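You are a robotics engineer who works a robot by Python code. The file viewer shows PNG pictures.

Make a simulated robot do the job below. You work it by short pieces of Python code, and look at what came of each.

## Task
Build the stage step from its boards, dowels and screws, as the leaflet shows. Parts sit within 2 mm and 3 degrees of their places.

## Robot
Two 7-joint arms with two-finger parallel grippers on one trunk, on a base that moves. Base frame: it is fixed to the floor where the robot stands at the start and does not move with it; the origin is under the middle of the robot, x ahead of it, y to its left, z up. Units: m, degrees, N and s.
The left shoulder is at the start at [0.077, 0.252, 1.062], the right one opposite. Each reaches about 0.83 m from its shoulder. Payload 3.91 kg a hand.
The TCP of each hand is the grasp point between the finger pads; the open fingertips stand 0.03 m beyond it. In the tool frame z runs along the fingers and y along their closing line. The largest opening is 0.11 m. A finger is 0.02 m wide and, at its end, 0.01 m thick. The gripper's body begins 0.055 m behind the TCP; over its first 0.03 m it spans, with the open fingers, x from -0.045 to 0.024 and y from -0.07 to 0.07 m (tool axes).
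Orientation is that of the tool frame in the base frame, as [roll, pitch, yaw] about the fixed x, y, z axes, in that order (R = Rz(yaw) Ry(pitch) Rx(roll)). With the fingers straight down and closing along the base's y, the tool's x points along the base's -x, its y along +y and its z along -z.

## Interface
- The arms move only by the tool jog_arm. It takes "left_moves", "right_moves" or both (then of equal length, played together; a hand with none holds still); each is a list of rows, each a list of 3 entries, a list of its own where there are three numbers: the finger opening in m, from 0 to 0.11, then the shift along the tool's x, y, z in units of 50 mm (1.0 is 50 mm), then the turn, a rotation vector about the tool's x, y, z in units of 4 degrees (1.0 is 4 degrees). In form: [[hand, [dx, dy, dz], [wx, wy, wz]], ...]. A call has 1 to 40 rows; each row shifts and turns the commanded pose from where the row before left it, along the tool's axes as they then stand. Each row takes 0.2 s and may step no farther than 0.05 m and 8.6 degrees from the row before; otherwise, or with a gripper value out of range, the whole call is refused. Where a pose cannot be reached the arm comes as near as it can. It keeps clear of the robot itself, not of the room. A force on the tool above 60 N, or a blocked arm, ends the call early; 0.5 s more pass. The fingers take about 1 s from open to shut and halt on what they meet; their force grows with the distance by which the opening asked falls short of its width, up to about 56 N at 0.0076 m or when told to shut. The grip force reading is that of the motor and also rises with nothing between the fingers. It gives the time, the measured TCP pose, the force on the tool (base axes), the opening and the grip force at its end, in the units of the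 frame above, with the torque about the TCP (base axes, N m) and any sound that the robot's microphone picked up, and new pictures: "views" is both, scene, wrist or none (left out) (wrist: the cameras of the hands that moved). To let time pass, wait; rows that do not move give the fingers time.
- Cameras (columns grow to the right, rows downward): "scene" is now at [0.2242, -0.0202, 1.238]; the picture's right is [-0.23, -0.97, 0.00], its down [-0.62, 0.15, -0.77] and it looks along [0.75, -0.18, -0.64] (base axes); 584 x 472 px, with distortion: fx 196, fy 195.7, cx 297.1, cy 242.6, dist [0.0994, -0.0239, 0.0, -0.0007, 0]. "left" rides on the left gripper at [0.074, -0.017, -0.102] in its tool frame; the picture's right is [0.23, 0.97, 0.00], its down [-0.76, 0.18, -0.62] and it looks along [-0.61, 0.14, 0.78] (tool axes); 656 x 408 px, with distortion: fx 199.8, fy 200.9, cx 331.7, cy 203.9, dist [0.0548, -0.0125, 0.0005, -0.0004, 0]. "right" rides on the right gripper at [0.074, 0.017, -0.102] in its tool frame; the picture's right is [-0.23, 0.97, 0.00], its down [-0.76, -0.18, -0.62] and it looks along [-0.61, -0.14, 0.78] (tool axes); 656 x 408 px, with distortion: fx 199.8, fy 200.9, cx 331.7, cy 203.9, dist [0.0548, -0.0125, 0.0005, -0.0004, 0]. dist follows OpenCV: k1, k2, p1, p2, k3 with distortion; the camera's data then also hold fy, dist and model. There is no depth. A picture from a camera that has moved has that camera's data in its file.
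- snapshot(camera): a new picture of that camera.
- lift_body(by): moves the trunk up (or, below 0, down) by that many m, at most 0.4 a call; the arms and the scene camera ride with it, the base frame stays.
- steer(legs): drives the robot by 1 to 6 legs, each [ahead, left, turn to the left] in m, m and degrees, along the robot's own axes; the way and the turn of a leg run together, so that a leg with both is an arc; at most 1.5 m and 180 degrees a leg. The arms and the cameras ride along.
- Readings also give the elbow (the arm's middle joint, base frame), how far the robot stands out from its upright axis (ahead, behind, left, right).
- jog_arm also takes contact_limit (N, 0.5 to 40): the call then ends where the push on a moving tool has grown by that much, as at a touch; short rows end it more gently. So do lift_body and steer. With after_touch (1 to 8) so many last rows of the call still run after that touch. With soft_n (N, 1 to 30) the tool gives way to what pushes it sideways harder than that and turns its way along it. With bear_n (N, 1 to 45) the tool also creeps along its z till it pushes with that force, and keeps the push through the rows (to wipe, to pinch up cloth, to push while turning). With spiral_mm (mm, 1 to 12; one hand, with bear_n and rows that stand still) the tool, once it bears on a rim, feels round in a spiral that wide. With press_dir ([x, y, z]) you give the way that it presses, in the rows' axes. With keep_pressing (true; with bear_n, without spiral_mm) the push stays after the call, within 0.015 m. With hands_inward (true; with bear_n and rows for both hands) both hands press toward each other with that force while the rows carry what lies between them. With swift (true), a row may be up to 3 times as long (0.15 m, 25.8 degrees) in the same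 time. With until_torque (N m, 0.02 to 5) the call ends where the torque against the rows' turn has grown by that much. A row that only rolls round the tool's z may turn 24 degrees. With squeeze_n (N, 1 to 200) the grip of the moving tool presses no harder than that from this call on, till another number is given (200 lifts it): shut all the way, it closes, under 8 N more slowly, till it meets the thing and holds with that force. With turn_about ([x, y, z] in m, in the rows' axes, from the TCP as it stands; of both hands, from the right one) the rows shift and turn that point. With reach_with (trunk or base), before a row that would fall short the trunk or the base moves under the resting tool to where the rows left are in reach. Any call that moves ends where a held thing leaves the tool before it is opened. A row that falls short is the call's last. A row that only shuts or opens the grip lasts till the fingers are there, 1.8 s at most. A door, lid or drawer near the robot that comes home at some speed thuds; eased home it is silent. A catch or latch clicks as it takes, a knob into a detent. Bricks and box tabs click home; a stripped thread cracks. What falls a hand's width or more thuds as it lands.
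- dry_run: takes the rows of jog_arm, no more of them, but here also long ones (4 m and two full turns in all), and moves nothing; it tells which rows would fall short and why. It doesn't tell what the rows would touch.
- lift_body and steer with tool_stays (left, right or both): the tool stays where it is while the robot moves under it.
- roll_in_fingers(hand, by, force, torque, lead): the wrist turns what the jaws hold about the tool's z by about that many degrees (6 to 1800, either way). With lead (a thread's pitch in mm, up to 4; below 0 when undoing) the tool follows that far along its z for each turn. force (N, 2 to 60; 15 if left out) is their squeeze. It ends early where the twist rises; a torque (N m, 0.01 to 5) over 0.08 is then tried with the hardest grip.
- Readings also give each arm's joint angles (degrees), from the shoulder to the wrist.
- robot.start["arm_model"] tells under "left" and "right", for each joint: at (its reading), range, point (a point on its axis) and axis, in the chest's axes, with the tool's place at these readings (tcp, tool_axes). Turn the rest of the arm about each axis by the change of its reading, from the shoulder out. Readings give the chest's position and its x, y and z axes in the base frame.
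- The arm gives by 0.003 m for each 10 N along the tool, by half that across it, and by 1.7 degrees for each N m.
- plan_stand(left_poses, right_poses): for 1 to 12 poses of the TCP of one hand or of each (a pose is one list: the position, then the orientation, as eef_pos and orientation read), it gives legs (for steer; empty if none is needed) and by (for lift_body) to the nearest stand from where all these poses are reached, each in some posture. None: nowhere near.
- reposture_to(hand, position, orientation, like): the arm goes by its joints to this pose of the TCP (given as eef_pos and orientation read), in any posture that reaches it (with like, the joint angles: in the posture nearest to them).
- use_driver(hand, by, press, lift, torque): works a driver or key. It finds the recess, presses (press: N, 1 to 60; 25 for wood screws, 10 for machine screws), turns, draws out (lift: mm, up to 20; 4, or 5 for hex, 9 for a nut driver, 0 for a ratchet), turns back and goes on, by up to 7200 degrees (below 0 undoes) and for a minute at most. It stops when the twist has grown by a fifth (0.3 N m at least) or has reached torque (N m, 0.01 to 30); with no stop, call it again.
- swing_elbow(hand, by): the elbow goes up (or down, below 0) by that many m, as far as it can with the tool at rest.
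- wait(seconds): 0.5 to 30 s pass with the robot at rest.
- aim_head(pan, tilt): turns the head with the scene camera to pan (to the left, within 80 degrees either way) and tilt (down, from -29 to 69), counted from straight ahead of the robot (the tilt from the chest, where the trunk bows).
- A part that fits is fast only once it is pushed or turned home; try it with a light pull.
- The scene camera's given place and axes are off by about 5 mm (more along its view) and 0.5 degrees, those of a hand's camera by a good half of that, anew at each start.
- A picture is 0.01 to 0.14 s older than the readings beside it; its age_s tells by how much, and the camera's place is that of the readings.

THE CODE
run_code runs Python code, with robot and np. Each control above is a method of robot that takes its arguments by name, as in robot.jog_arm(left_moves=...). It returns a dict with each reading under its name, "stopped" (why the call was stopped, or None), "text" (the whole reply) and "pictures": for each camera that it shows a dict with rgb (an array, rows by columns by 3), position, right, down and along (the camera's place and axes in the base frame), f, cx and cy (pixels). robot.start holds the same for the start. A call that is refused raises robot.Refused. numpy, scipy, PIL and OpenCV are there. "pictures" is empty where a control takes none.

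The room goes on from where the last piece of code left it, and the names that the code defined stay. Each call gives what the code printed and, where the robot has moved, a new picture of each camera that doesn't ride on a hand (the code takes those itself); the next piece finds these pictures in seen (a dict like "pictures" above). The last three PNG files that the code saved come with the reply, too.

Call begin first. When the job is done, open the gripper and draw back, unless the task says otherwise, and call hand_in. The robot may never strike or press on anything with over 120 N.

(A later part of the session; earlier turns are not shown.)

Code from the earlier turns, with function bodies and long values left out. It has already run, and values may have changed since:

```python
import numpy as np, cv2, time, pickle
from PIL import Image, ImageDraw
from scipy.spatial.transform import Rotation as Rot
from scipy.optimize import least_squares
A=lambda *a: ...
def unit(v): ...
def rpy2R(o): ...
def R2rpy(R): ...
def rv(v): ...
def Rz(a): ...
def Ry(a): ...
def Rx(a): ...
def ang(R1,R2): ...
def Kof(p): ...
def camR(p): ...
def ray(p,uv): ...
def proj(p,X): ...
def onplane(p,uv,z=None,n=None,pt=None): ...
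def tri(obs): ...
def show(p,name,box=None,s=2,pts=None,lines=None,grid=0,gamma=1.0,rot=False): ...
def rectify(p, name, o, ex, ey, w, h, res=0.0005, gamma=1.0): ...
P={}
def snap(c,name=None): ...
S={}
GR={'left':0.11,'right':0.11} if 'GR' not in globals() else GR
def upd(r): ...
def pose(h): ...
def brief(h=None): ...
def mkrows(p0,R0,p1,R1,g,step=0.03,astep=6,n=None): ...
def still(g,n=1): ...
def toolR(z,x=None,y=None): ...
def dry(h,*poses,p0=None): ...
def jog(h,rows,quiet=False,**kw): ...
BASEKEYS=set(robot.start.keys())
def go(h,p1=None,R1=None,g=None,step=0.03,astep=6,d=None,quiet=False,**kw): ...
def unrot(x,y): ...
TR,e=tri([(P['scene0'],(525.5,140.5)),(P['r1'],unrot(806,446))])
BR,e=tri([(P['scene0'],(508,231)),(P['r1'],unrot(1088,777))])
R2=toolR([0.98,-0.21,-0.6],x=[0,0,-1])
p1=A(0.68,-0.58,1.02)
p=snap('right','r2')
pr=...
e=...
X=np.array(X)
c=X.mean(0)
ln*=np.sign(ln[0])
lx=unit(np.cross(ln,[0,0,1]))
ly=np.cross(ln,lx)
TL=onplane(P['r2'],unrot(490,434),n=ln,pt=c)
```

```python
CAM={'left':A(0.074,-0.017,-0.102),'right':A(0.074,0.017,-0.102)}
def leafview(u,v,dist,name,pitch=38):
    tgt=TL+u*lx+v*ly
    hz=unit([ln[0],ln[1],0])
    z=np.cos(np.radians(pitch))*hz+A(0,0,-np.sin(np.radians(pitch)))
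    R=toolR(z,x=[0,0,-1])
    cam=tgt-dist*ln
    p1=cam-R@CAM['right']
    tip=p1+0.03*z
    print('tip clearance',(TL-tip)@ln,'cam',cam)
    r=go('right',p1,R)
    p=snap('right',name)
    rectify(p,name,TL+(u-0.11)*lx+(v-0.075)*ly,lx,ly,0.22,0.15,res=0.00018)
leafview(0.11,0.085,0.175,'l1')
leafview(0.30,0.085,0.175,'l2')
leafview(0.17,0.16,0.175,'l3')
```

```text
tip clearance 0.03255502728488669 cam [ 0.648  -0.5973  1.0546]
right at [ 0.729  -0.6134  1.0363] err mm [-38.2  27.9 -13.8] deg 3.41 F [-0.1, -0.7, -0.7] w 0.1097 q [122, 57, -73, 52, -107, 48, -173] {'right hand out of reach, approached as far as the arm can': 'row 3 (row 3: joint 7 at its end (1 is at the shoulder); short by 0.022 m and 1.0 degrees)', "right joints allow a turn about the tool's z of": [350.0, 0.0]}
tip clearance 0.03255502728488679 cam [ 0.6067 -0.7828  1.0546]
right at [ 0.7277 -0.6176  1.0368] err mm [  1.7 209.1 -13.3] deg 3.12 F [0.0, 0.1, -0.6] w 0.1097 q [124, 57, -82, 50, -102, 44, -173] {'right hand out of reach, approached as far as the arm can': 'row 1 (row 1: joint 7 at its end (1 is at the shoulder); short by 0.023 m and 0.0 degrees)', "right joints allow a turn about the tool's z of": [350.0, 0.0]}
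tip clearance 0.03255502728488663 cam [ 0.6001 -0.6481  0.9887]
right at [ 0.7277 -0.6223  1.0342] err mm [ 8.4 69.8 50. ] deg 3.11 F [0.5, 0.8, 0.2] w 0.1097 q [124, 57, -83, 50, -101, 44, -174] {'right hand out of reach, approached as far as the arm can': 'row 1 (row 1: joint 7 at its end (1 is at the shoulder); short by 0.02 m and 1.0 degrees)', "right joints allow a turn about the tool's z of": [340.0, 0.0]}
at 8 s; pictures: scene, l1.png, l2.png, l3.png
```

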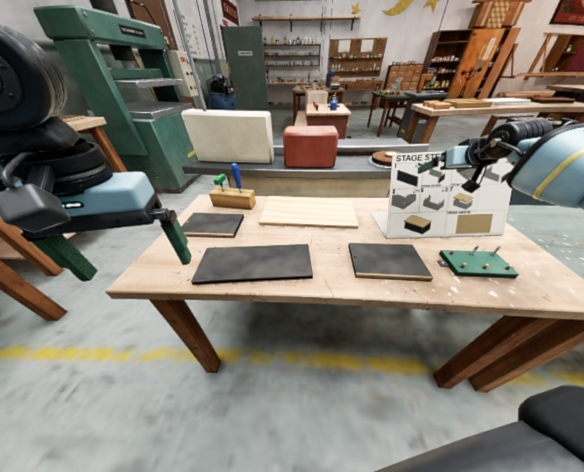

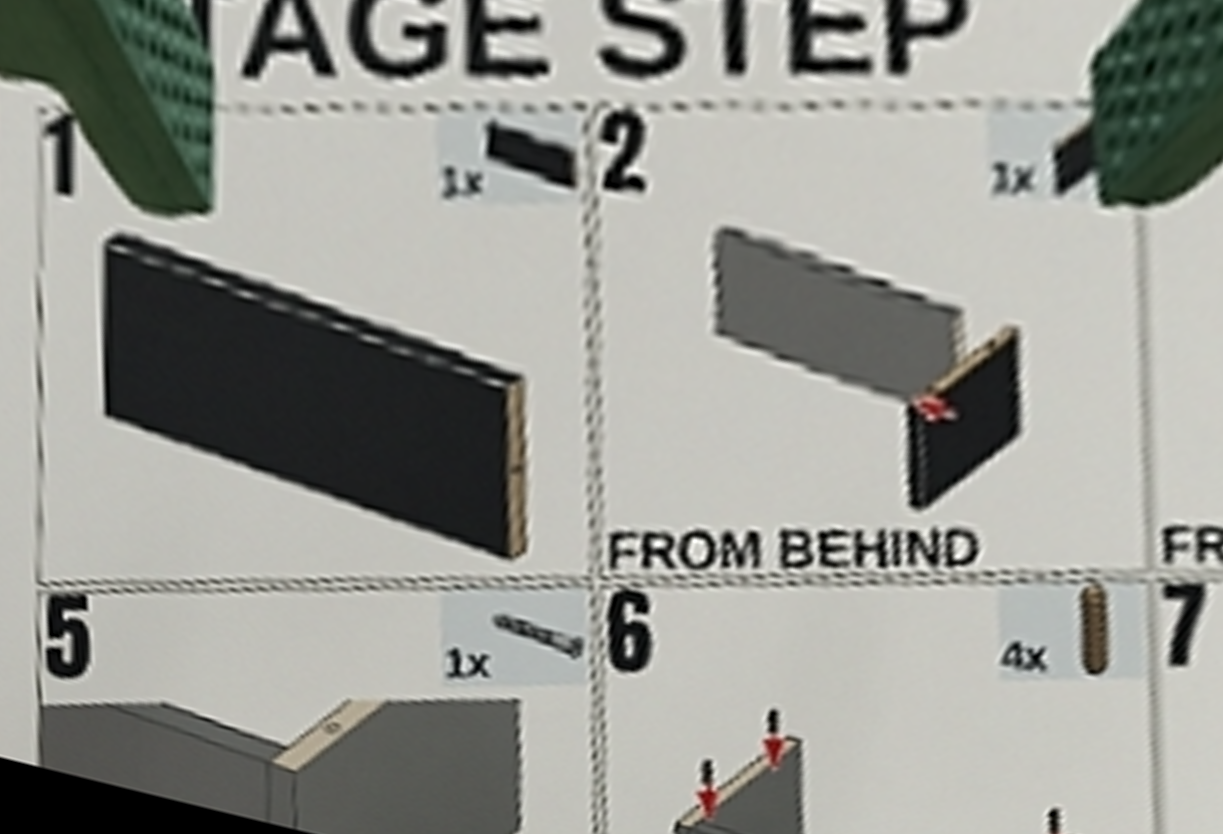

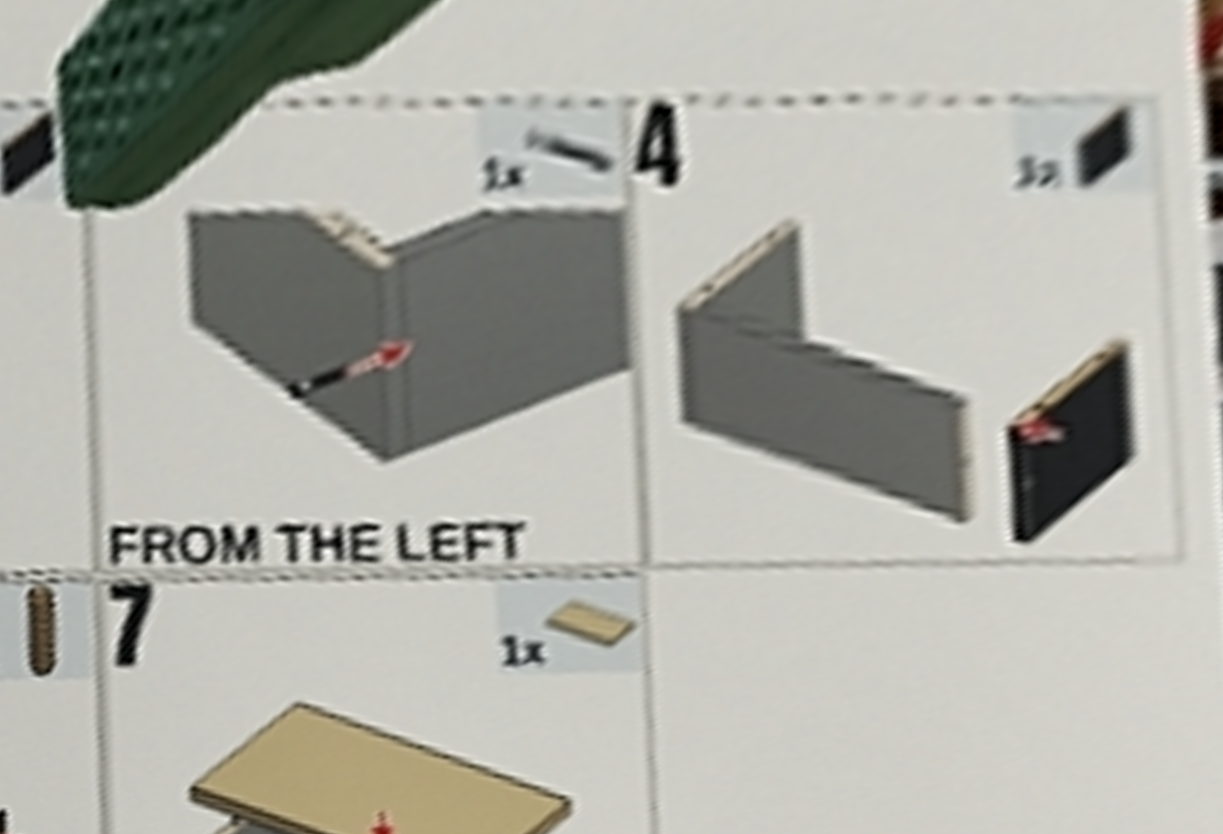

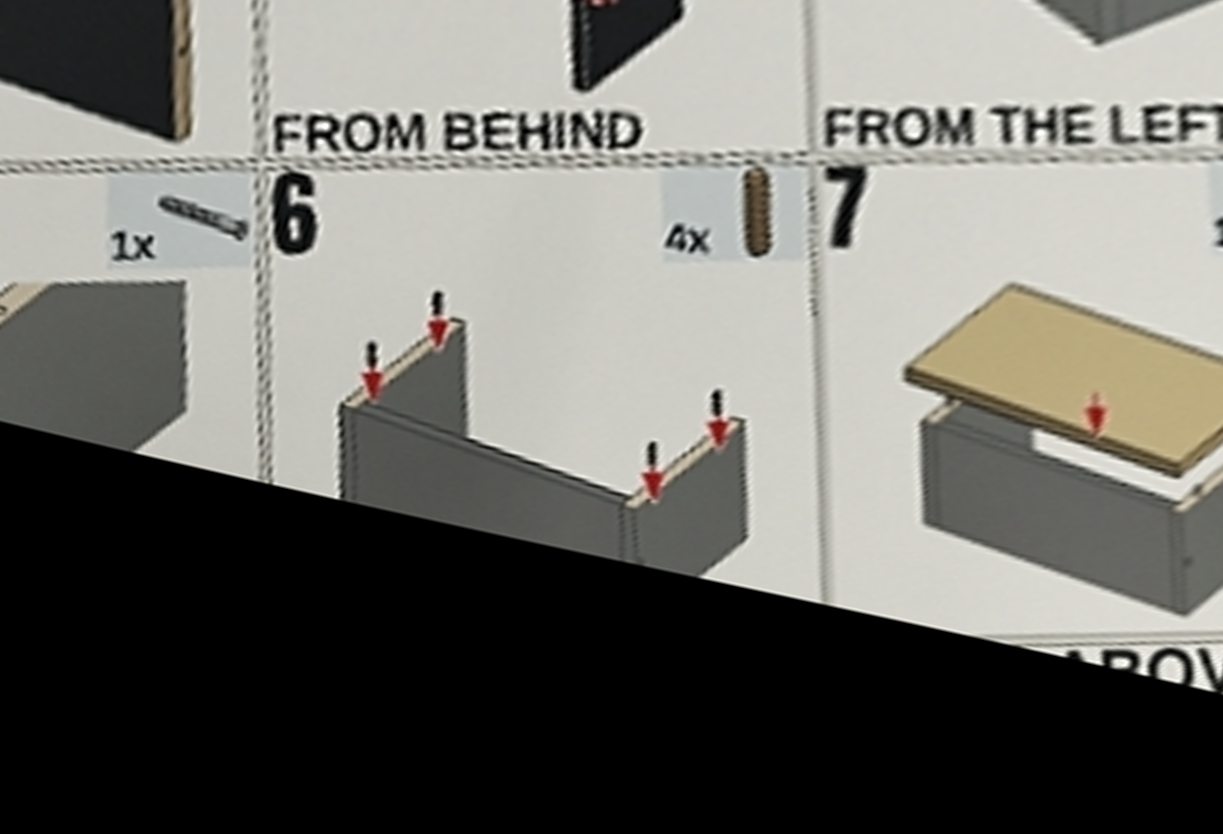

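```python
lib4 = r'''
AM=robot.start['arm_model']
def chest(): return A(S['chest position']), A(S['chest axes']).T
def _rod(a,t):
    K=np.array([[0,-a[2],a[1]],[a[2],0,-a[0]],[-a[1],a[0],0]]); return np.eye(3)+np.sin(t)*K+(1-np.cos(t))*K@K
_AM={h:dict(at=A(AM[h]['at']),ax=np.array([unit(a) for a in AM[h]['axis']]),pt=A(AM[h]['point']),tcp=A(AM[h]['tcp']),R=A(AM[h]['tool_axes']).T,rng=A(AM[h]['range'])) for h in AM}
def fk(h,q,ch=None,full=False):
    m=_AM[h]; c,Rc=chest() if ch is None else ch
    R=Rc.copy(); t=c.copy(); pts=[]; axs=[]
    dq=np.radians(A(q)-m['at'])
    for i in range(7):
        pts.append(R@m['pt'][i]+t); axs.append(R@m['ax'][i])
        Ri=_rod(m['ax'][i],dq[i]); t=t+R@(m['pt'][i]-Ri@m['pt'][i]); R=R@Ri
    p=R@m['tcp']+t; Rt=R@m['R']
    return (p,Rt,np.array(pts),np.array(axs)) if full else (p,Rt)
def ik(h,p,R,q0,ch=None,it=150,center=0.0,margin=1):
    m=_AM[h]; q=A(q0).copy(); lo=m['rng'][:,0]+margin; hi=m['rng'][:,1]-margin; mid=(lo+hi)/2; half=(hi-lo)/2
    for k in range(it):
        pp,RR,pts,axs=fk(h,q,ch,True)
        e=np.r_[A(p)-pp,0.3*Rot.from_matrix(R@RR.T).as_rotvec()]
        J=np.r_[np.cross(axs,pp-pts).T,0.3*axs.T]
        Ji=J.T@np.linalg.inv(J@J.T+1e-4*np.eye(6))
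        dq=Ji@e
        if center and k<it-15:
            u=(q-mid)/half
            dq+=(np.eye(7)-Ji@J)@(-center*u**5)
        n=np.abs(dq).max()
        if n>0.3: dq*=0.3/n
        q=np.clip(q+np.degrees(dq),lo,hi)
        if not center and np.linalg.norm(e)<1e-5: break
    pp,RR=fk(h,q,ch)
    return q,np.linalg.norm(pp-p)+0.3*np.radians(ang(RR,R))
def marg(h,q):
    r=_AM[h]['rng']; return np.minimum(q-r[:,0],r[:,1]-q)
def iks(h,p,R,ch=None,n=24,seed=0,verbose=True):
    rng=np.random.default_rng(seed); r=_AM[h]['rng']; out=[]
    for i in range(n):
        q0=A(S[h+'_joint angles']) if i==0 else r[:,0]+(r[:,1]-r[:,0])*(0.1+0.8*rng.random(7))
        q,e=ik(h,p,R,q0,ch,it=90,center=0.3)
        if e<0.002 and not any(np.abs(q-o).max()<25 for o in out): out.append(q)
    out.sort(key=lambda q:-marg(h,q).min())
    if verbose:
        for q in out: print('   ',h,np.round(q).astype(int).tolist(),'marg %.0f'%marg(h,q).min(),'elbow',np.round(fk(h,q,ch,True)[2][3],2))
    return out
'''
open('lib4.py','w').write(lib4); exec(lib4)
for h in ['left','right']:
    p,R=fk(h,S[h+'_joint angles']); print(p-pose(h)[0],ang(R,pose(h)[1]))
print(S['chest position'],S['chest axes'],S['trunk travel left (down, up)'])
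R2=toolR([0.98,-0.21,-0.6],x=[0,0,-1])
r=go('right',d=(-0.04,0.02,0))
r=go('right',(0.60,-0.58,0.96),R2)
p=snap('right','l4')
rectify(p,'l4',TL+(-0.01)*lx+(0.1)*ly,lx,ly,0.43,0.22,res=0.0003)
print(S['chest position'],S['chest axes'],S['trunk travel left (down, up)'])
```

```text
[-0.0004 -0.0006 -0.0005] 0.0936393149951545
[-0.0013  0.0002 -0.0009] 0.08627507657660072
[0.0562, -0.0002, 1.0928] [[0.8572, 0.0001, -0.5149], [0.0, 1.0, 0.0001], [0.5149, -0.0001, 0.8572]] [-0.346, 0.168]
right at [ 0.6874 -0.5999  1.0324] err mm [-0.3  2.4 -1.8] deg 0.10 F [0.6, 0.6, -0.5] w 0.1097 q [125, 67, -84, 69, -109, 46, -160] {"right joints allow a turn about the tool's z of": [340.0, -10.0]}
right at [ 0.5998 -0.582   0.9603] err mm [-0.2 -2.   0.3] deg 0.30 F [0.2, -0.1, -0.2] w 0.1097 q [113, 85, -85, 97, -128, 37, -136] {"right joints allow a turn about the tool's z of": [310.0, -30.0]}
[0.057, -0.0001, 1.0881] [[0.8547, 0.0, -0.5191], [-0.0001, 1.0, 0.0], [0.5191, 0.0001, 0.8547]] [-0.338, 0.176]
at 10 s; pictures: scene, l4.png
```

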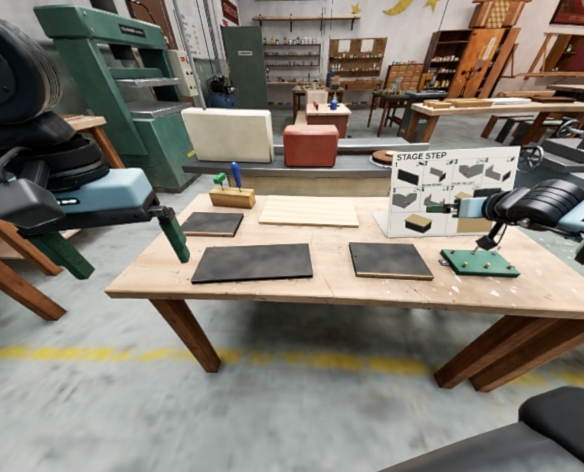

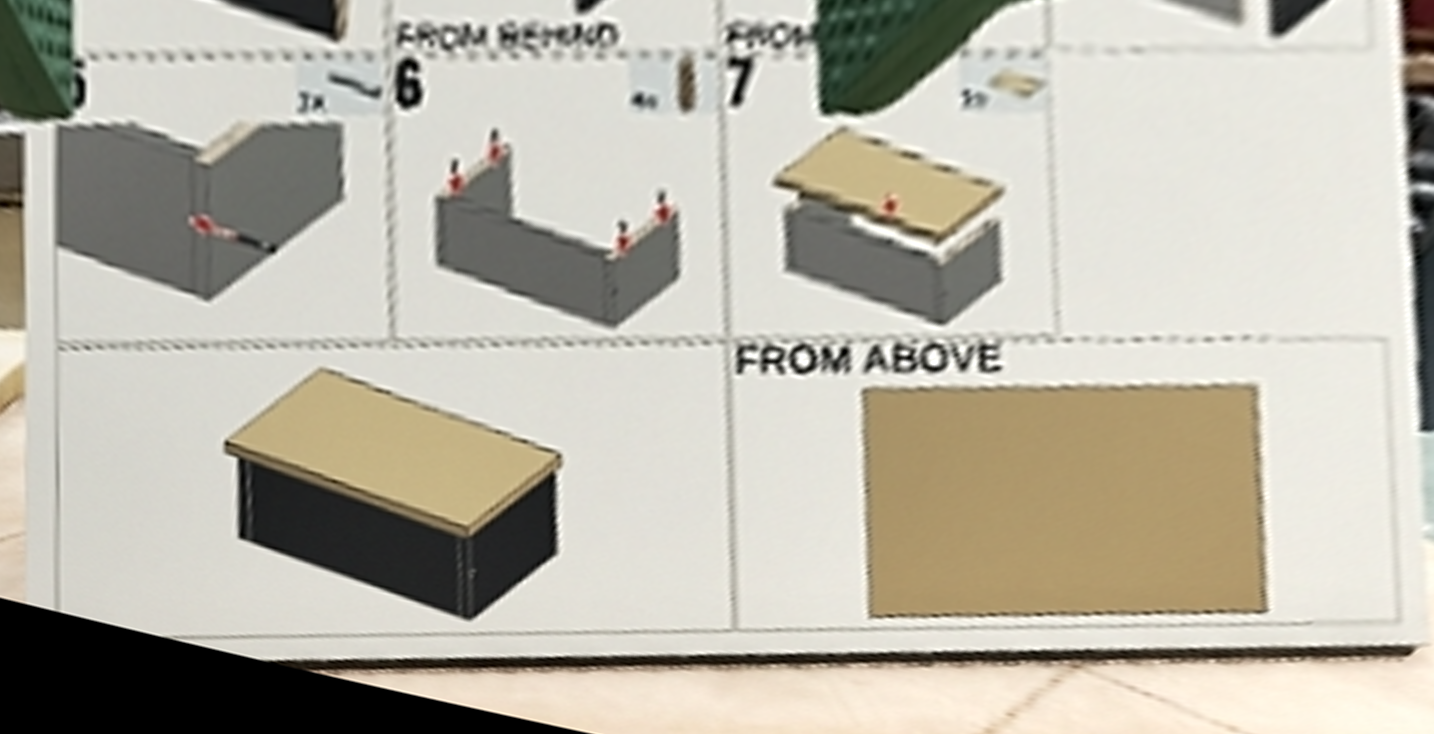

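```python
def down(yaw=0,pitch=0):
    # fingers down; camera side (tool +x) toward -x turned by yaw; pitch>0 leans the fingers forward
    return Rz(yaw)@Ry(-pitch)@np.diag([-1.,1,-1])
iks('right',A(0.53,-0.66,0.93),down(-15))
dry('right',((0.52,-0.62,0.97),down(-15,25)),((0.53,-0.66,0.93),down(-15,0)))
```

```text
right [-33, 120, 46, 46, 114, -84, -5] marg 27 elbow [ 0.25 -0.53  1.14]
    right [128, 20, 94, 46, 81, 90, 130] marg 25 elbow [ 0.37 -0.39  1.11]
    right [125, 20, 87, 46, -92, -94, -51] marg 21 elbow [ 0.38 -0.39  1.1 ]
    right [122, 63, -81, 46, 83, -97, -3] marg 18 elbow [ 0.25 -0.54  1.08]
    right [-25, 141, -15, 46, -8, 70, 156] marg 6 elbow [ 0.3  -0.47  1.19]
6 right hand would fall short: row 5, 6 (row 5: joint 7 at its end (1 is at the shoulder); short by 0.005 m and 2.0 degrees; another posture of the arm reaches the last pose; with reach_with the robot looks for a place from which the rows are in reach)
at 10 s; pictures: scene
```

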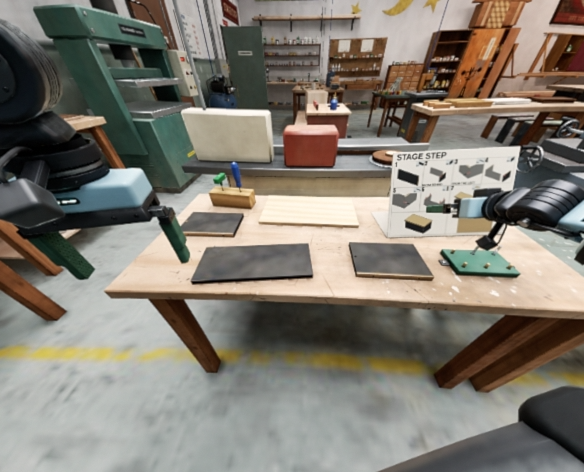

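```python
r=go('right',(0.42,-0.52,1.05),down(-10,45))
sol=iks('right',A(0.42,-0.52,1.03),down(-15,20))
```

```text
right at [ 0.4196 -0.5202  1.0482] err mm [-0.4 -0.2 -1.8] deg 0.32 F [0.5, -0.2, 0.0] w 0.1097 q [123, 106, -68, 126, -100, 70, -147] {"right joints allow a turn about the tool's z of": [320.0, -20.0]}
    right [56, 111, -14, 113, 102, -75, 33] marg 31 elbow [ 0.06 -0.56  1.19]
    right [68, 100, -18, 113, -86, 88, -146] marg 26 elbow [ 0.07 -0.58  1.12]
    right [94, 94, -39, 113, 90, -95, 35] marg 20 elbow [ 0.08 -0.58  1.09]
    right [109, 93, -53, 113, -91, 96, -145] marg 19 elbow [ 0.09 -0.58  1.09]
    right [2, 87, 57, 113, -93, 100, -145] marg 15 elbow [ 0.09 -0.58  1.07]
    right [7, 87, 52, 113, 87, -100, 35] marg 15 elbow [ 0.1  -0.58  1.07]
    right [139, -14, 81, 113, -90, -94, -85] marg 9 elbow [ 0.39 -0.2   1.17]
    right [141, -14, 83, 113, 88, 92, 95] marg 9 elbow [ 0.39 -0.2   1.18]
at 12 s; pictures: scene
```

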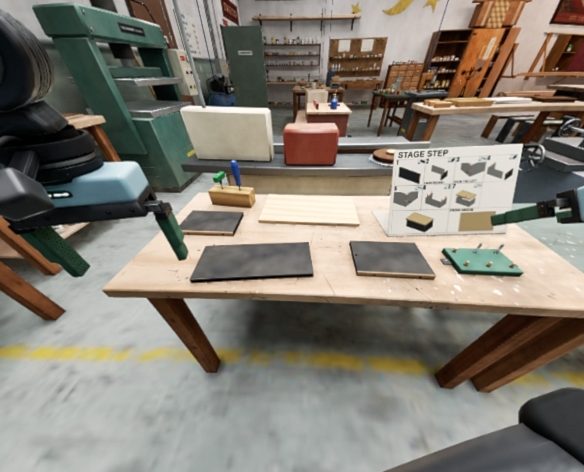

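```python
def repost(h,p,R,like=None):
    kw={} if like is None else dict(like=[float(x) for x in like])
    r=robot.reposture_to(hand=h,position=[float(x) for x in p],orientation=R2rpy(R).tolist(),**kw); upd(r)
    pp,RR=pose(h); extra={k:v for k,v in r.items() if k not in BASEKEYS}
    print('repost',h,r['stopped'],pp,'deg %.2f'%ang(R,RR),np.round(S[h+'_joint angles']).astype(int).tolist(),extra); return r
r=repost('right',(0.40,-0.50,1.06),down(-15,30),[68,105,-22,113,95,-80,33])
dry('right',((0.53,-0.66,0.93),down(-15,0)))
```

```text
repost right None [ 0.3996 -0.4993  1.0603] deg 0.20 [74, 112, -24, 123, 97, -74, 39] {}
5 every row is in reach
at 18 s; pictures: scene
```

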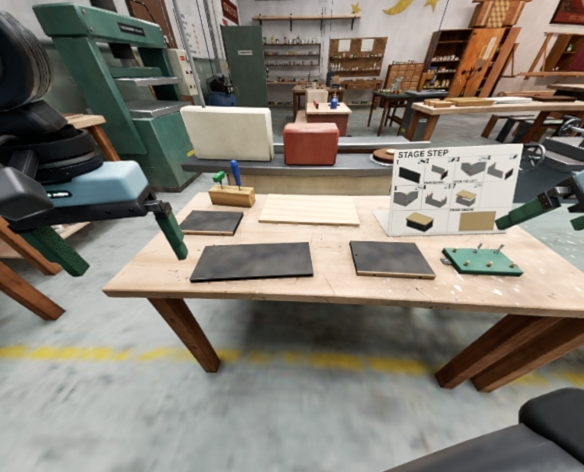

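```python
r=go('right',(0.53,-0.66,0.93),down(-15,0))
p=snap('right','t1'); show(p,'t1',rot=True)
r=go('right',(0.52,-0.69,0.90),down(-15,15))
p=snap('right','t2'); show(p,'t2',rot=True)
```

```text
right at [ 0.5299 -0.6582  0.9288] err mm [-0.1  1.8 -1.2] deg 0.28 F [0.1, 0.7, -1.2] w 0.1097 q [-23, 124, 26, 47, 128, -80, -8] {"right joints allow a turn about the tool's z of": [190.0, -160.0]}
right at [ 0.5185 -0.6914  0.8997] err mm [-1.5 -1.4 -0.3] deg 0.20 F [0.6, 0.3, 0.0] w 0.1097 q [-13, 112, 23, 61, 118, -62, -4] {"right joints allow a turn about the tool's z of": [190.0, -170.0]}
at 21 s; pictures: scene, t1.png, t2.png
```

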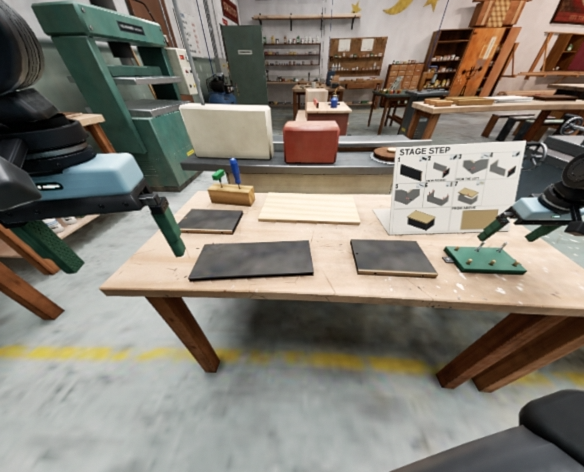

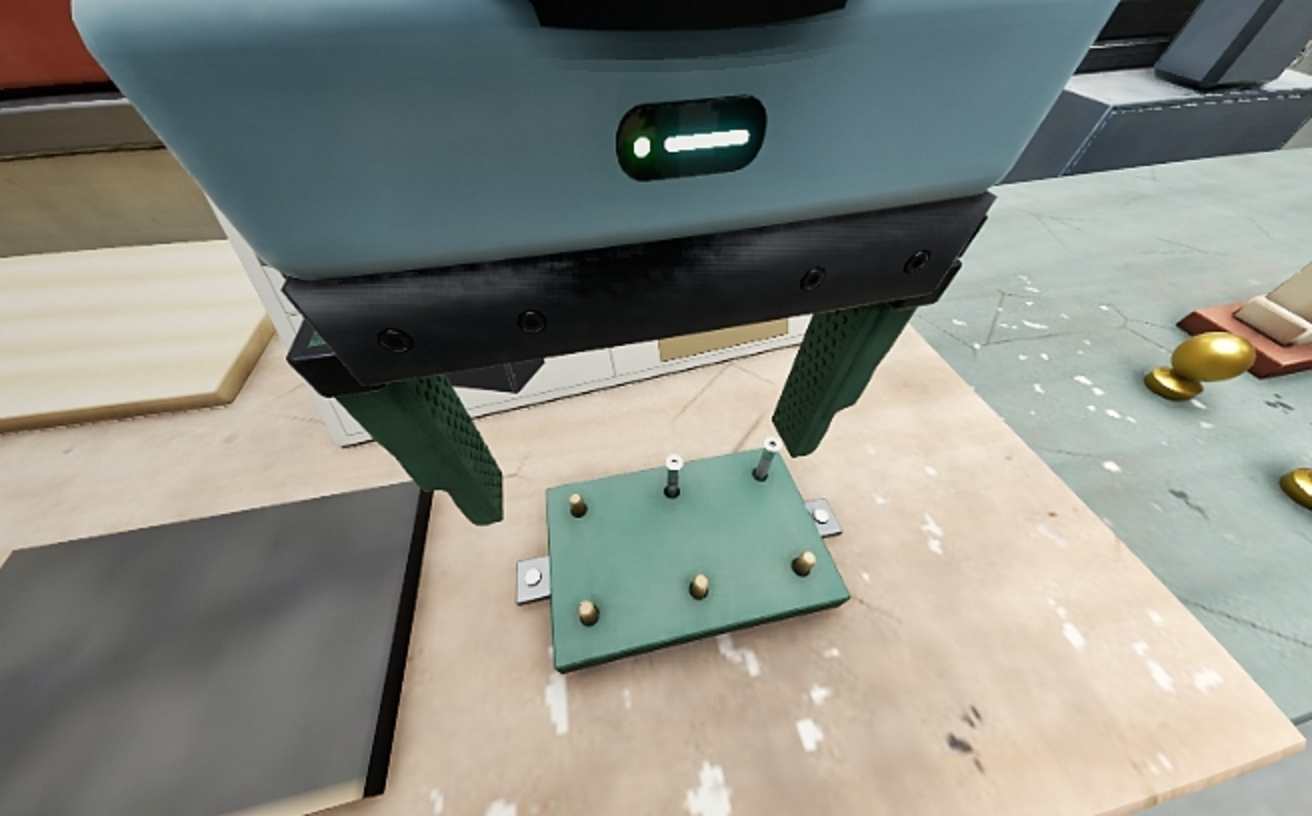

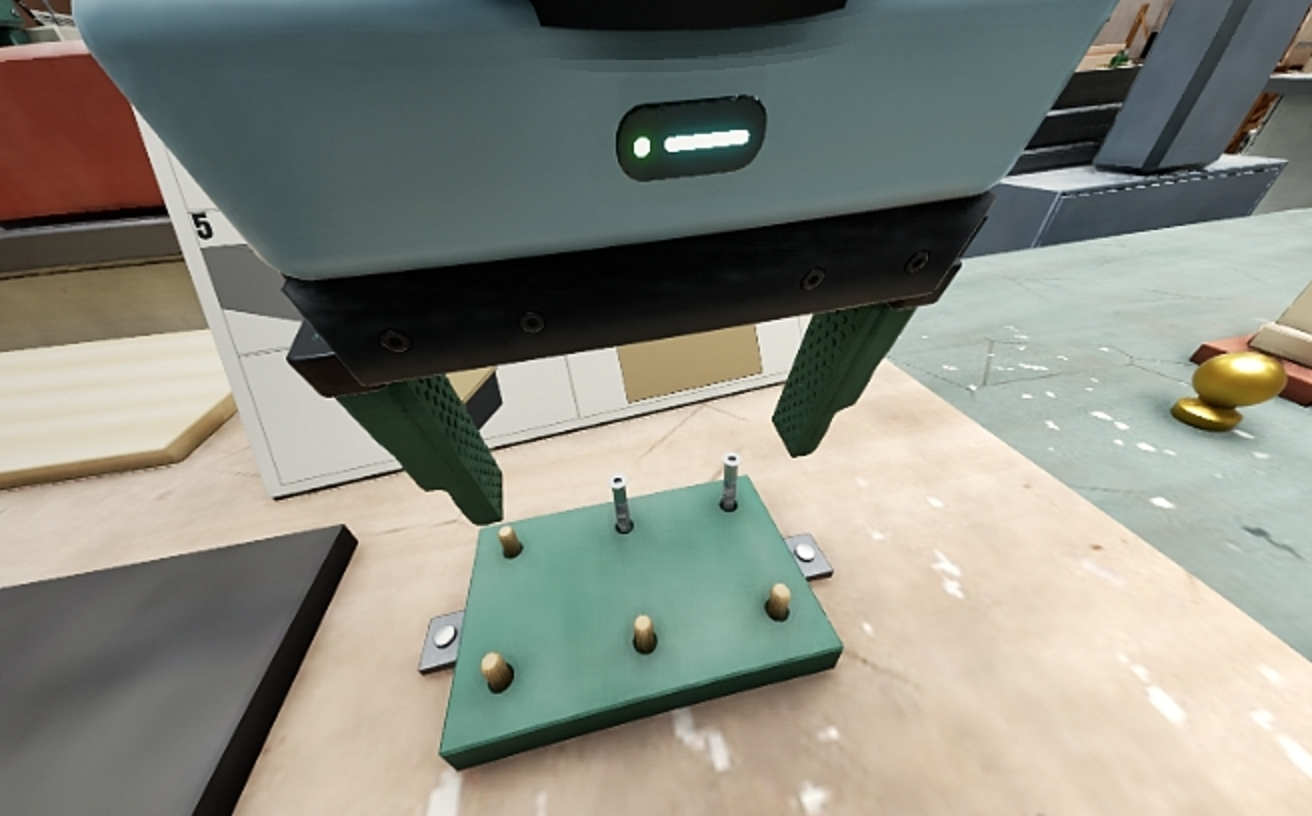

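```python
show(P['t2'],'z',(270,125,415,195),s=10,rot=True)
prs={'s1':((674,461),(617,482)),'s2':((772,444),(731,458)),'s1b':((672,491),(624,525)),'s2b':((760,474),(728,505)),'d1':((575,498),(507,531)),'d2':((587,605),(492,660)),'d3':((700,579),(643,621)),'d4':((808,556),(781,589)),'tc':((546,490),(479,528)),'tc2':((850,598),(843,649)),'tc3':((555,666),(441,753)),'bolt':((532,577),(444,635)),'lf':((341,447),(275,499)),'side':((421,480),(342,524))}
for k,(a,b) in prs.items():
    print(k,tri([(P['t1'],unrot(*a)),(P['t2'],unrot(*b))]))
```

```text
s1 (array([ 0.56  , -0.6921,  0.8341]), [[0.0, -0.0], [-0.1, 0.1]])
s2 (array([ 0.5409, -0.7463,  0.8384]), [[-0.2, 0.1], [0.2, -0.2]])
s1b (array([ 0.5571, -0.691 ,  0.8039]), [[-0.2, 0.2], [0.3, -0.3]])
s2b (array([ 0.5412, -0.7474,  0.8021]), [[-0.0, 0.0], [0.0, -0.0]])
d1 (array([ 0.5767, -0.6358,  0.814 ]), [[-0.5, 0.6], [0.7, -0.7]])
d2 (array([ 0.5199, -0.6194,  0.8151]), [[-0.2, 0.4], [0.4, -0.5]])
d3 (array([ 0.5033, -0.6753,  0.8157]), [[-0.4, 0.5], [0.5, -0.6]])
d4 (array([ 0.486 , -0.7307,  0.8179]), [[-0.3, 0.2], [0.3, -0.3]])
tc (array([ 0.5957, -0.6223,  0.8039]), [[-0.5, 0.5], [0.6, -0.6]])
tc2 (array([ 0.4614, -0.7416,  0.8041]), [[-0.2, 0.1], [0.2, -0.2]])
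tc3 (array([ 0.5069, -0.5955,  0.8   ]), [[-0.3, 0.6], [0.6, -0.9]])
bolt (array([ 0.5551, -0.5972,  0.7909]), [[-0.4, 0.6], [0.6, -0.7]])
lf (array([ 0.7131, -0.5041,  0.782 ]), [[-0.6, 0.5], [0.9, -0.6]])
side (array([ 0.6431, -0.5548,  0.8002]), [[-0.5, 0.5], [0.7, -0.6]])
at 21 s; pictures: z.png
```

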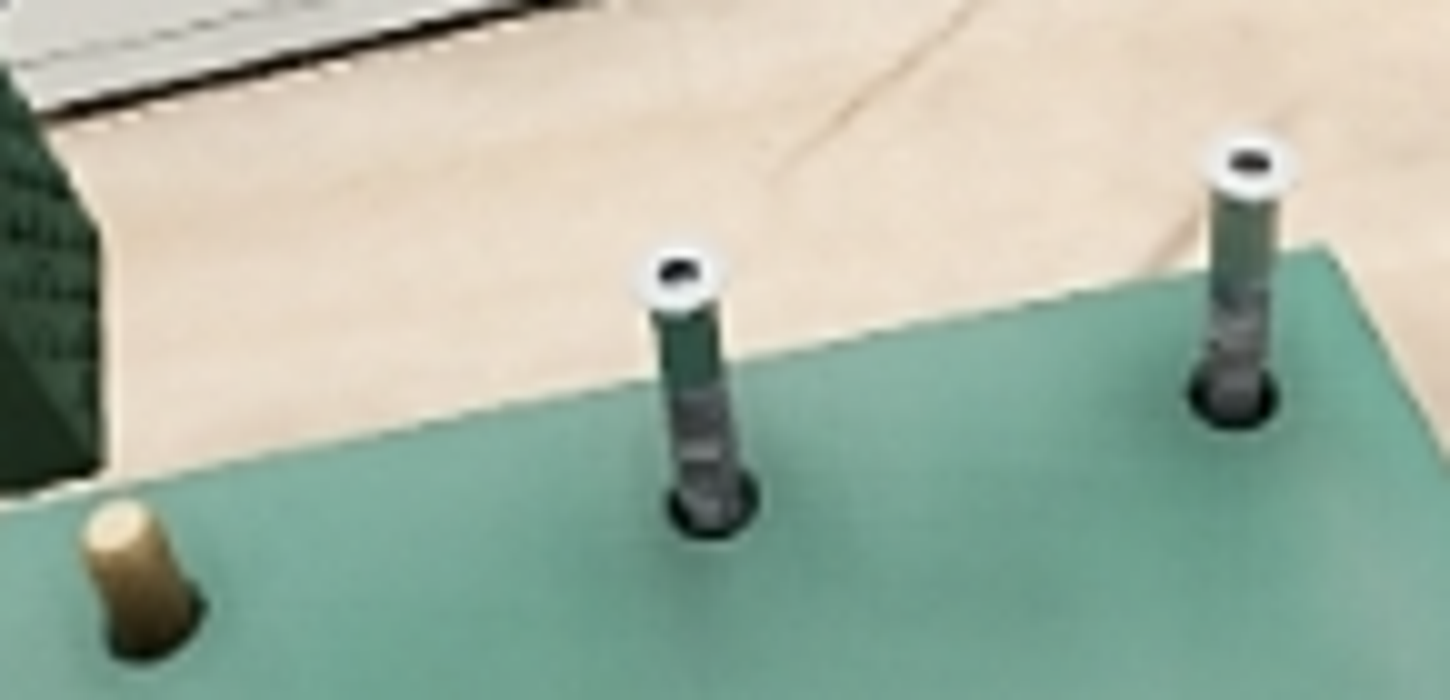

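```python
def snap(c,name=None):
    p=robot.snapshot(camera=c)['pictures'][c]
    p=dict(p); p['cam']=c; p['raw']=(A(p['position']).copy(),camR(p).copy())
    if c!='scene': p['tool']=pose(c)
    p['base']=list(S['robot x, y, heading'])
    fixcam(p)
    if name: P[name]=p
    return p
CAL={}
def fixcam(p):
    c=p['cam']
    if c in CAL:
        t,R=p['raw']; x=CAL[c]
        p['position']=t+R@x[:3]; R2=R@Rot.from_rotvec(x[3:6]).as_matrix()
        p['right'],p['down'],p['along']=R2.T
def lookpose(h,tgt,R,dist,off=18):
    d=R@A(-np.sin(np.radians(off)),0,np.cos(np.radians(off)))
    return A(tgt)-dist*d-R@CAM[h]
tgt=A(0.50,-0.66,0.79)
views=[(-15,0,0,0.27),(-60,0,0,0.26),(-100,0,0,0.27),(-130,-10,0,0.27),(-60,15,15,0.28),(-15,25,-15,0.30),(30,5,0,0.27),(70,0,0,0.27),(110,-10,0,0.27),(40,-10,-15,0.28),(-15,0,20,0.33)]
def reach(h,p,R):
    p0,R0=pose(h); rows=mkrows(p0,R0,A(p),R,GR[h],step=0.06,astep=12)
    r=robot.dry_run(**{h+'_moves':rows[:40]}); return 'every row is in reach' in r['text'], r['text']
for i,(yaw,pit,rol,dist) in enumerate(views):
    R=down(yaw,pit)@Rx(rol); p1=lookpose('right',tgt,R,dist)
    ok,t=reach('right',p1,R)
    if not ok or p1[2]<0.89: print(i,'skip',p1,t[:120]); continue
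    go('right',p1,R); upd(robot.wait(seconds=0.5)); p=snap('right',f'cr{i}')
    tp,tR=p['tool']; print('   mount',tR.T@(p['position']-tp),Rot.from_matrix(tR.T@camR(p)).as_rotvec(degrees=True))
```

```text
right at [ 0.4889 -0.6758  0.9478] err mm [ 2.4 -1.8  3. ] deg 0.22 F [0.0, -0.5, 0.3] w 0.1097 q [-11, 118, 22, 56, 121, -82, -6] {"right joints allow a turn about the tool's z of": [190.0, -170.0]}
   mount [ 0.0764  0.018  -0.1037] [-27.3392 -34.5623  98.7853]
right at [ 0.4812 -0.6634  0.9356] err mm [-0.9 -0.4  0.3] deg 0.14 F [-0.3, 0.1, 0.9] w 0.1097 q [-6, 118, 14, 62, 123, -78, 41] {"right joints allow a turn about the tool's z of": [140.0, -210.0]}
   mount [ 0.0748  0.0156 -0.1035] [-27.2779 -34.4653  98.8156]
right at [ 0.4873 -0.6456  0.9434] err mm [ 2.4  2.2 -1.4] deg 0.37 F [0.4, 0.7, 1.0] w 0.1097 q [-3, 122, 8, 64, 128, -76, 82] {"right joints allow a turn about the tool's z of": [100.0, -260.0]}
   mount [ 0.0728  0.0154 -0.1034] [-27.4719 -34.5788  98.7209]
right at [ 0.4735 -0.6629  0.9434] err mm [-2.2 -0.4 -0.7] deg 0.40 F [-0.6, -0.5, -0.5] w 0.1097 q [1, 117, 5, 62, 134, -75, 104] {"right joints allow a turn about the tool's z of": [80.0, -280.0]}
   mount [ 0.0732  0.0156 -0.1029] [-27.6822 -34.6269  98.7979]
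right at [ 0.4961 -0.6004  0.9443] err mm [ 0.7 -0.5  0. ] deg 0.41 F [-0.2, 0.2, -0.3] w 0.1097 q [-2, 132, 6, 81, 111, -72, 67] {"right joints allow a turn about the tool's z of": [110.0, -240.0]}
   mount [ 0.0744  0.0159 -0.1043] [-27.5774 -34.599   98.7933]
right at [ 0.3945 -0.6971  0.9386] err mm [-2.1  1.3  0. ] deg 0.44 F [0.0, 0.1, 1.0] w 0.1097 q [70, 109, -51, 81, 128, -60, -19] {"right joints allow a turn about the tool's z of": [210.0, -160.0]}
   mount [ 0.0726  0.0179 -0.1034] [-27.3805 -34.6092  98.8203]
right at [ 0.4889 -0.6863  0.9422] err mm [ 0.2 -0.1 -1.2] deg 0.47 F [-0.4, -0.5, -0.1] w 0.1097 q [99, 66, -30, 53, 61, -110, -54] {"right joints allow a turn about the tool's z of": [230.0, -120.0]}
   mount [ 0.0752  0.0182 -0.1056] [-27.2821 -34.6639  98.718 ]
right at [ 0.5141 -0.6758  0.946 ] err mm [ 1.4 -1.1  1.2] deg 0.25 F [0.2, 0.4, -0.6] w 0.1097 q [108, 60, -38, 46, 55, -111, -95] {"right joints allow a turn about the tool's z of": [270.0, -80.0]}
   mount [ 0.0742  0.0183 -0.1049] [-27.3038 -34.3732  98.696 ]
right at [ 0.5099 -0.6379  0.9462] err mm [-0.1 -0.2  2.1] deg 0.55 F [-0.5, -0.1, -0.6] w 0.1097 q [97, 68, -39, 71, 61, -108, -118] {"right joints allow a turn about the tool's z of": [290.0, -50.0]}
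   mount [ 0.072   0.0182 -0.1029] [-27.2315 -34.4263  98.7204]
9 skip [ 0.549  -0.6959  0.9441] right hand would fall short: row 5, 6, 7 (row 5: the arm is stretched; short by 0.009 m and 8.0 degrees; no clear postur
right at [ 0.4861 -0.5975  0.9928] err mm [-1.5  0.7 -2.1] deg 0.37 F [0.8, -0.5, 0.1] w 0.1097 q [122, 71, -71, 82, 67, -116, 18] {"right joints allow a turn about the tool's z of": [150.0, -190.0]}
   mount [ 0.0735  0.0165 -0.1037] [-27.3877 -34.3637  98.7736]
at 48 s; pictures: scene
```

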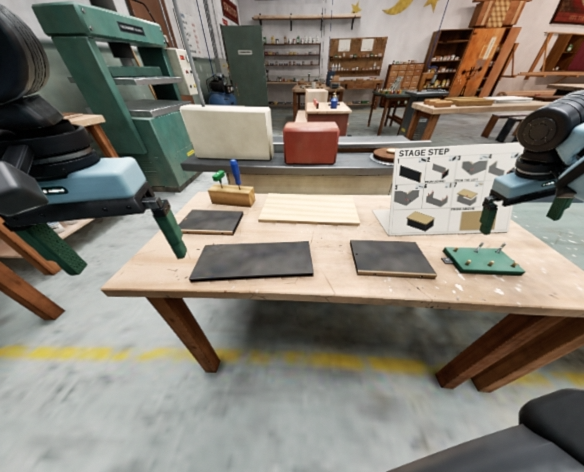

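```python
lib5=r'''
def handmask(c):
    m=np.ones((408,656),np.uint8)*255
    poly=np.array([(0,408),(0,395),(95,400),(150,300),(170,250),(195,235),(225,190),(255,175),(272,180),(272,215),(395,200),(400,140),(425,140),(455,165),(490,205),(520,225),(520,265),(570,300),(625,380),(656,400),(656,408)])
    if c=='left': poly=np.c_[663-poly[:,0],poly[:,1]]
    cv2.fillPoly(m,[poly.astype(np.int32)],0); return cv2.erode(m,np.ones((9,9),np.uint8))
def planeimg(p,o,w,h,res):
    u=np.arange(0,w,res); v=np.arange(0,h,res); U,V=np.meshgrid(u,v)
    X=A(o)+U.reshape(-1,1)*A(0,-1,0)+V.reshape(-1,1)*A(-1,0,0)
    uv=proj(p,X).astype(np.float32); mx,my=uv[:,0].reshape(U.shape),uv[:,1].reshape(U.shape)
    g=cv2.cvtColor(p['rgb'],cv2.COLOR_RGB2GRAY)
    a=cv2.remap(g,mx,my,cv2.INTER_CUBIC)
    m=cv2.remap(handmask(p['cam']) if p['cam']!='scene' else np.full(g.shape,255,np.uint8),mx,my,cv2.INTER_NEAREST)
    return a,m
def tracks(names,o,w,h,res=0.0008,win=14,srch=10,nmax=150,minscore=0.85):
    ims=[planeimg(P[n],o,w,h,res) for n in names]
    ims=[(cv2.GaussianBlur(a,(0,0),1.2).astype(np.float32),cv2.erode(m,np.ones((2*win+2*srch+1,)*2,np.uint8))) for a,m in ims]
    out=[]; used=np.zeros_like(ims[0][1])
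    for ri,(a,m) in enumerate(ims[:4]):
        pts=cv2.goodFeaturesToTrack(a,nmax,0.002,14,mask=m&~used,blockSize=9)
        if pts is None: continue
        for (x,y) in pts.reshape(-1,2).astype(int):
            b=win+srch
            if x<b or y<b or x>=a.shape[1]-b or y>=a.shape[0]-b: continue
            cv2.circle(used,(int(x),int(y)),14,255,-1)
            T=a[y-win:y+win+1,x-win:x+win+1]; tr=[]
            for j,(a2,m2) in enumerate(ims):
                if not m2[y,x]: continue
                r=cv2.matchTemplate(a2[y-b:y+b+1,x-b:x+b+1],T,cv2.TM_CCOEFF_NORMED)
                iy,ix=np.unravel_index(r.argmax(),r.shape)
                if r.max()<minscore or min(iy,ix)==0 or max(iy,ix)==2*srch: continue
                z=r[iy-1:iy+2,ix-1:ix+2].astype(float)
                H=np.array([[z[1,0]-2*z[1,1]+z[1,2],(z[2,2]+z[0,0]-z[0,2]-z[2,0])/4],[(z[2,2]+z[0,0]-z[0,2]-z[2,0])/4,z[0,1]-2*z[1,1]+z[2,1]]])
                ev=np.linalg.eigvalsh(-H)
                if ev[0]<0.008 or ev[0]<0.15*ev[1]: continue
                d=-np.linalg.solve(H,[(z[1,2]-z[1,0])/2,(z[2,1]-z[0,1])/2])
                X=A(o)+A(-(y+iy-srch+d[1])*res,-(x+ix-srch+d[0])*res,0)
                tr.append((j,proj(P[names[j]],X)))
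            if len(tr)>=4: out.append((A(o)+A(-y*res,-x*res,0),tr))
    return out
def calib(names,trs,perview=None,planar=True):
    n=len(names); J=np.array([j for X,tr in trs for j,uv in tr]); UV=np.array([uv for X,tr in trs for j,uv in tr]); I=np.array([i for i,(X,tr) in enumerate(trs) for _ in tr])
    p0=P[names[0]]
    nrm=cv2.undistortPointsIter(UV.reshape(-1,1,2),Kof(p0),np.array(p0['dist'],float),None,None,(3,100,1e-10)).reshape(-1,2); D=np.c_[nrm,np.ones(len(nrm))]
    T=np.array([P[k]['raw'][0] for k in names]); RR=np.array([P[k]['raw'][1] for k in names])
    def res(x,full=False):
        t=T+RR@x[:3]; R=RR@Rot.from_rotvec(x[3:6]).as_matrix()
        if perview: 
            e=x[7:].reshape(n,6); t=t+e[:,:3]; R=Rot.from_rotvec(e[:,3:]).as_matrix()@R
        d=np.einsum('nij,nj->ni',R[J],D); X=t[J]+d*((x[6]-t[J][:,2])/d[:,2])[:,None]
        M=np.array([np.bincount(I,X[:,k])/np.bincount(I) for k in range(2)]).T
        r=(X[:,:2]-M[I])*1000
        if full: return r
        r=r.ravel()/0.2
        if perview: r=np.r_[r,(e[:,:3]/perview[0]).ravel(),(e[:,3:]/np.radians(perview[1])).ravel()]
        return r
    x0=np.zeros(7+(6*n if perview else 0)); x0[6]=trs[0][0][2]
    s=least_squares(res,x0,loss='soft_l1',x_scale=0.001)
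    s=least_squares(res,s.x,loss='cauchy',f_scale=2,x_scale=0.001)
    r=res(s.x,True); print('mount mm',s.x[:3]*1000,'deg',np.degrees(s.x[3:6]),'z',s.x[6],'median res mm',np.median(np.linalg.norm(r,axis=1)),len(r))
    for j in range(n): print('  ',names[j],(J==j).sum(),np.median(r[J==j],axis=0) if (J==j).any() else '', (s.x[7+6*j:13+6*j]*A(1000,1000,1000,57.3,57.3,57.3)) if perview else '')
    return s.x
'''
open('lib5.py','w').write(lib5); exec(lib5)
names=[k for k in P if k.startswith('cr')]
trs=tracks(names,(0.72,-0.42,0.785),0.5,0.42); print(len(trs))
x=calib(names,trs)
x2=calib(names,trs,perview=(0.001,0.2))
a=np.hstack([planeimg(P[n],(0.72,-0.42,0.785),0.5,0.42,0.0012)[0] for n in names[:3]]); Image.fromarray(a).save('z.png')
```

```text
64
mount mm [ 0.4326 -2.1172  2.893 ] deg [0.1649 0.2308 0.2875] z 0.7827647890014409 median res mm 0.5708159520621837 413
   cr0 54 [-0.0725  0.5502] 
   cr1 43 [-0.7146  0.2211] 
   cr2 40 [0.8769 0.2221] 
   cr3 32 [-0.218  -0.1911] 
   cr4 48 [-0.055   0.0566] 
   cr5 57 [ 0.1227 -0.3854] 
   cr6 30 [-0.1408 -0.1922] 
   cr7 20 [-0.4583 -0.761 ] 
   cr8 31 [0.0184 0.2495] 
   cr10 58 [ 0.3864 -0.0551] 
mount mm [  19.0525 -102.9778  257.6888] deg [-0.17    0.3274  0.1922] z 0.7796914283421146 median res mm 0.003595393884846479 413
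   cr0 54 [-0.001  -0.0005] [-1.823   0.7154 -1.5596  0.0017  0.0036  0.    ]
   cr1 43 [-0.0003 -0.0001] [ 0.0429  2.3445 10.5751  0.0022  0.0001  0.0015]
   cr2 40 [0.0018 0.0005] [-1.3939 -1.0885  3.0186 -0.0037  0.0037 -0.0004]
   cr3 32 [0.0002 0.0017] [ 1.2157 -0.0093  2.6169 -0.     -0.0022 -0.0002]
   cr4 48 [-0.0015  0.0017] [ 1.2173 -0.592  -8.6214  0.     -0.0019  0.0049]
   cr5 57 [-0.0011  0.0009] [ 14.1858  -1.3983 -21.9897  -0.0031  -0.0002  -0.001 ]
   cr6 30 [0.0001 0.0006] [-0.5207 -0.7493  0.2878 -0.0017  0.0012 -0.0012]
   cr7 20 [ 0.002  -0.0058] [-1.048   0.6314 -0.9298  0.0001  0.0038 -0.001 ]
   cr8 31 [ 0.0035 -0.0016] [ 1.081   2.2852 -0.0988  0.0032 -0.0025 -0.0022]
   cr10 58 [-0.0005  0.0001] [ 12.5068 -20.0685 -50.4047  -0.0004  -0.0012  -0.0005]
at 48 s; pictures: z.png
```

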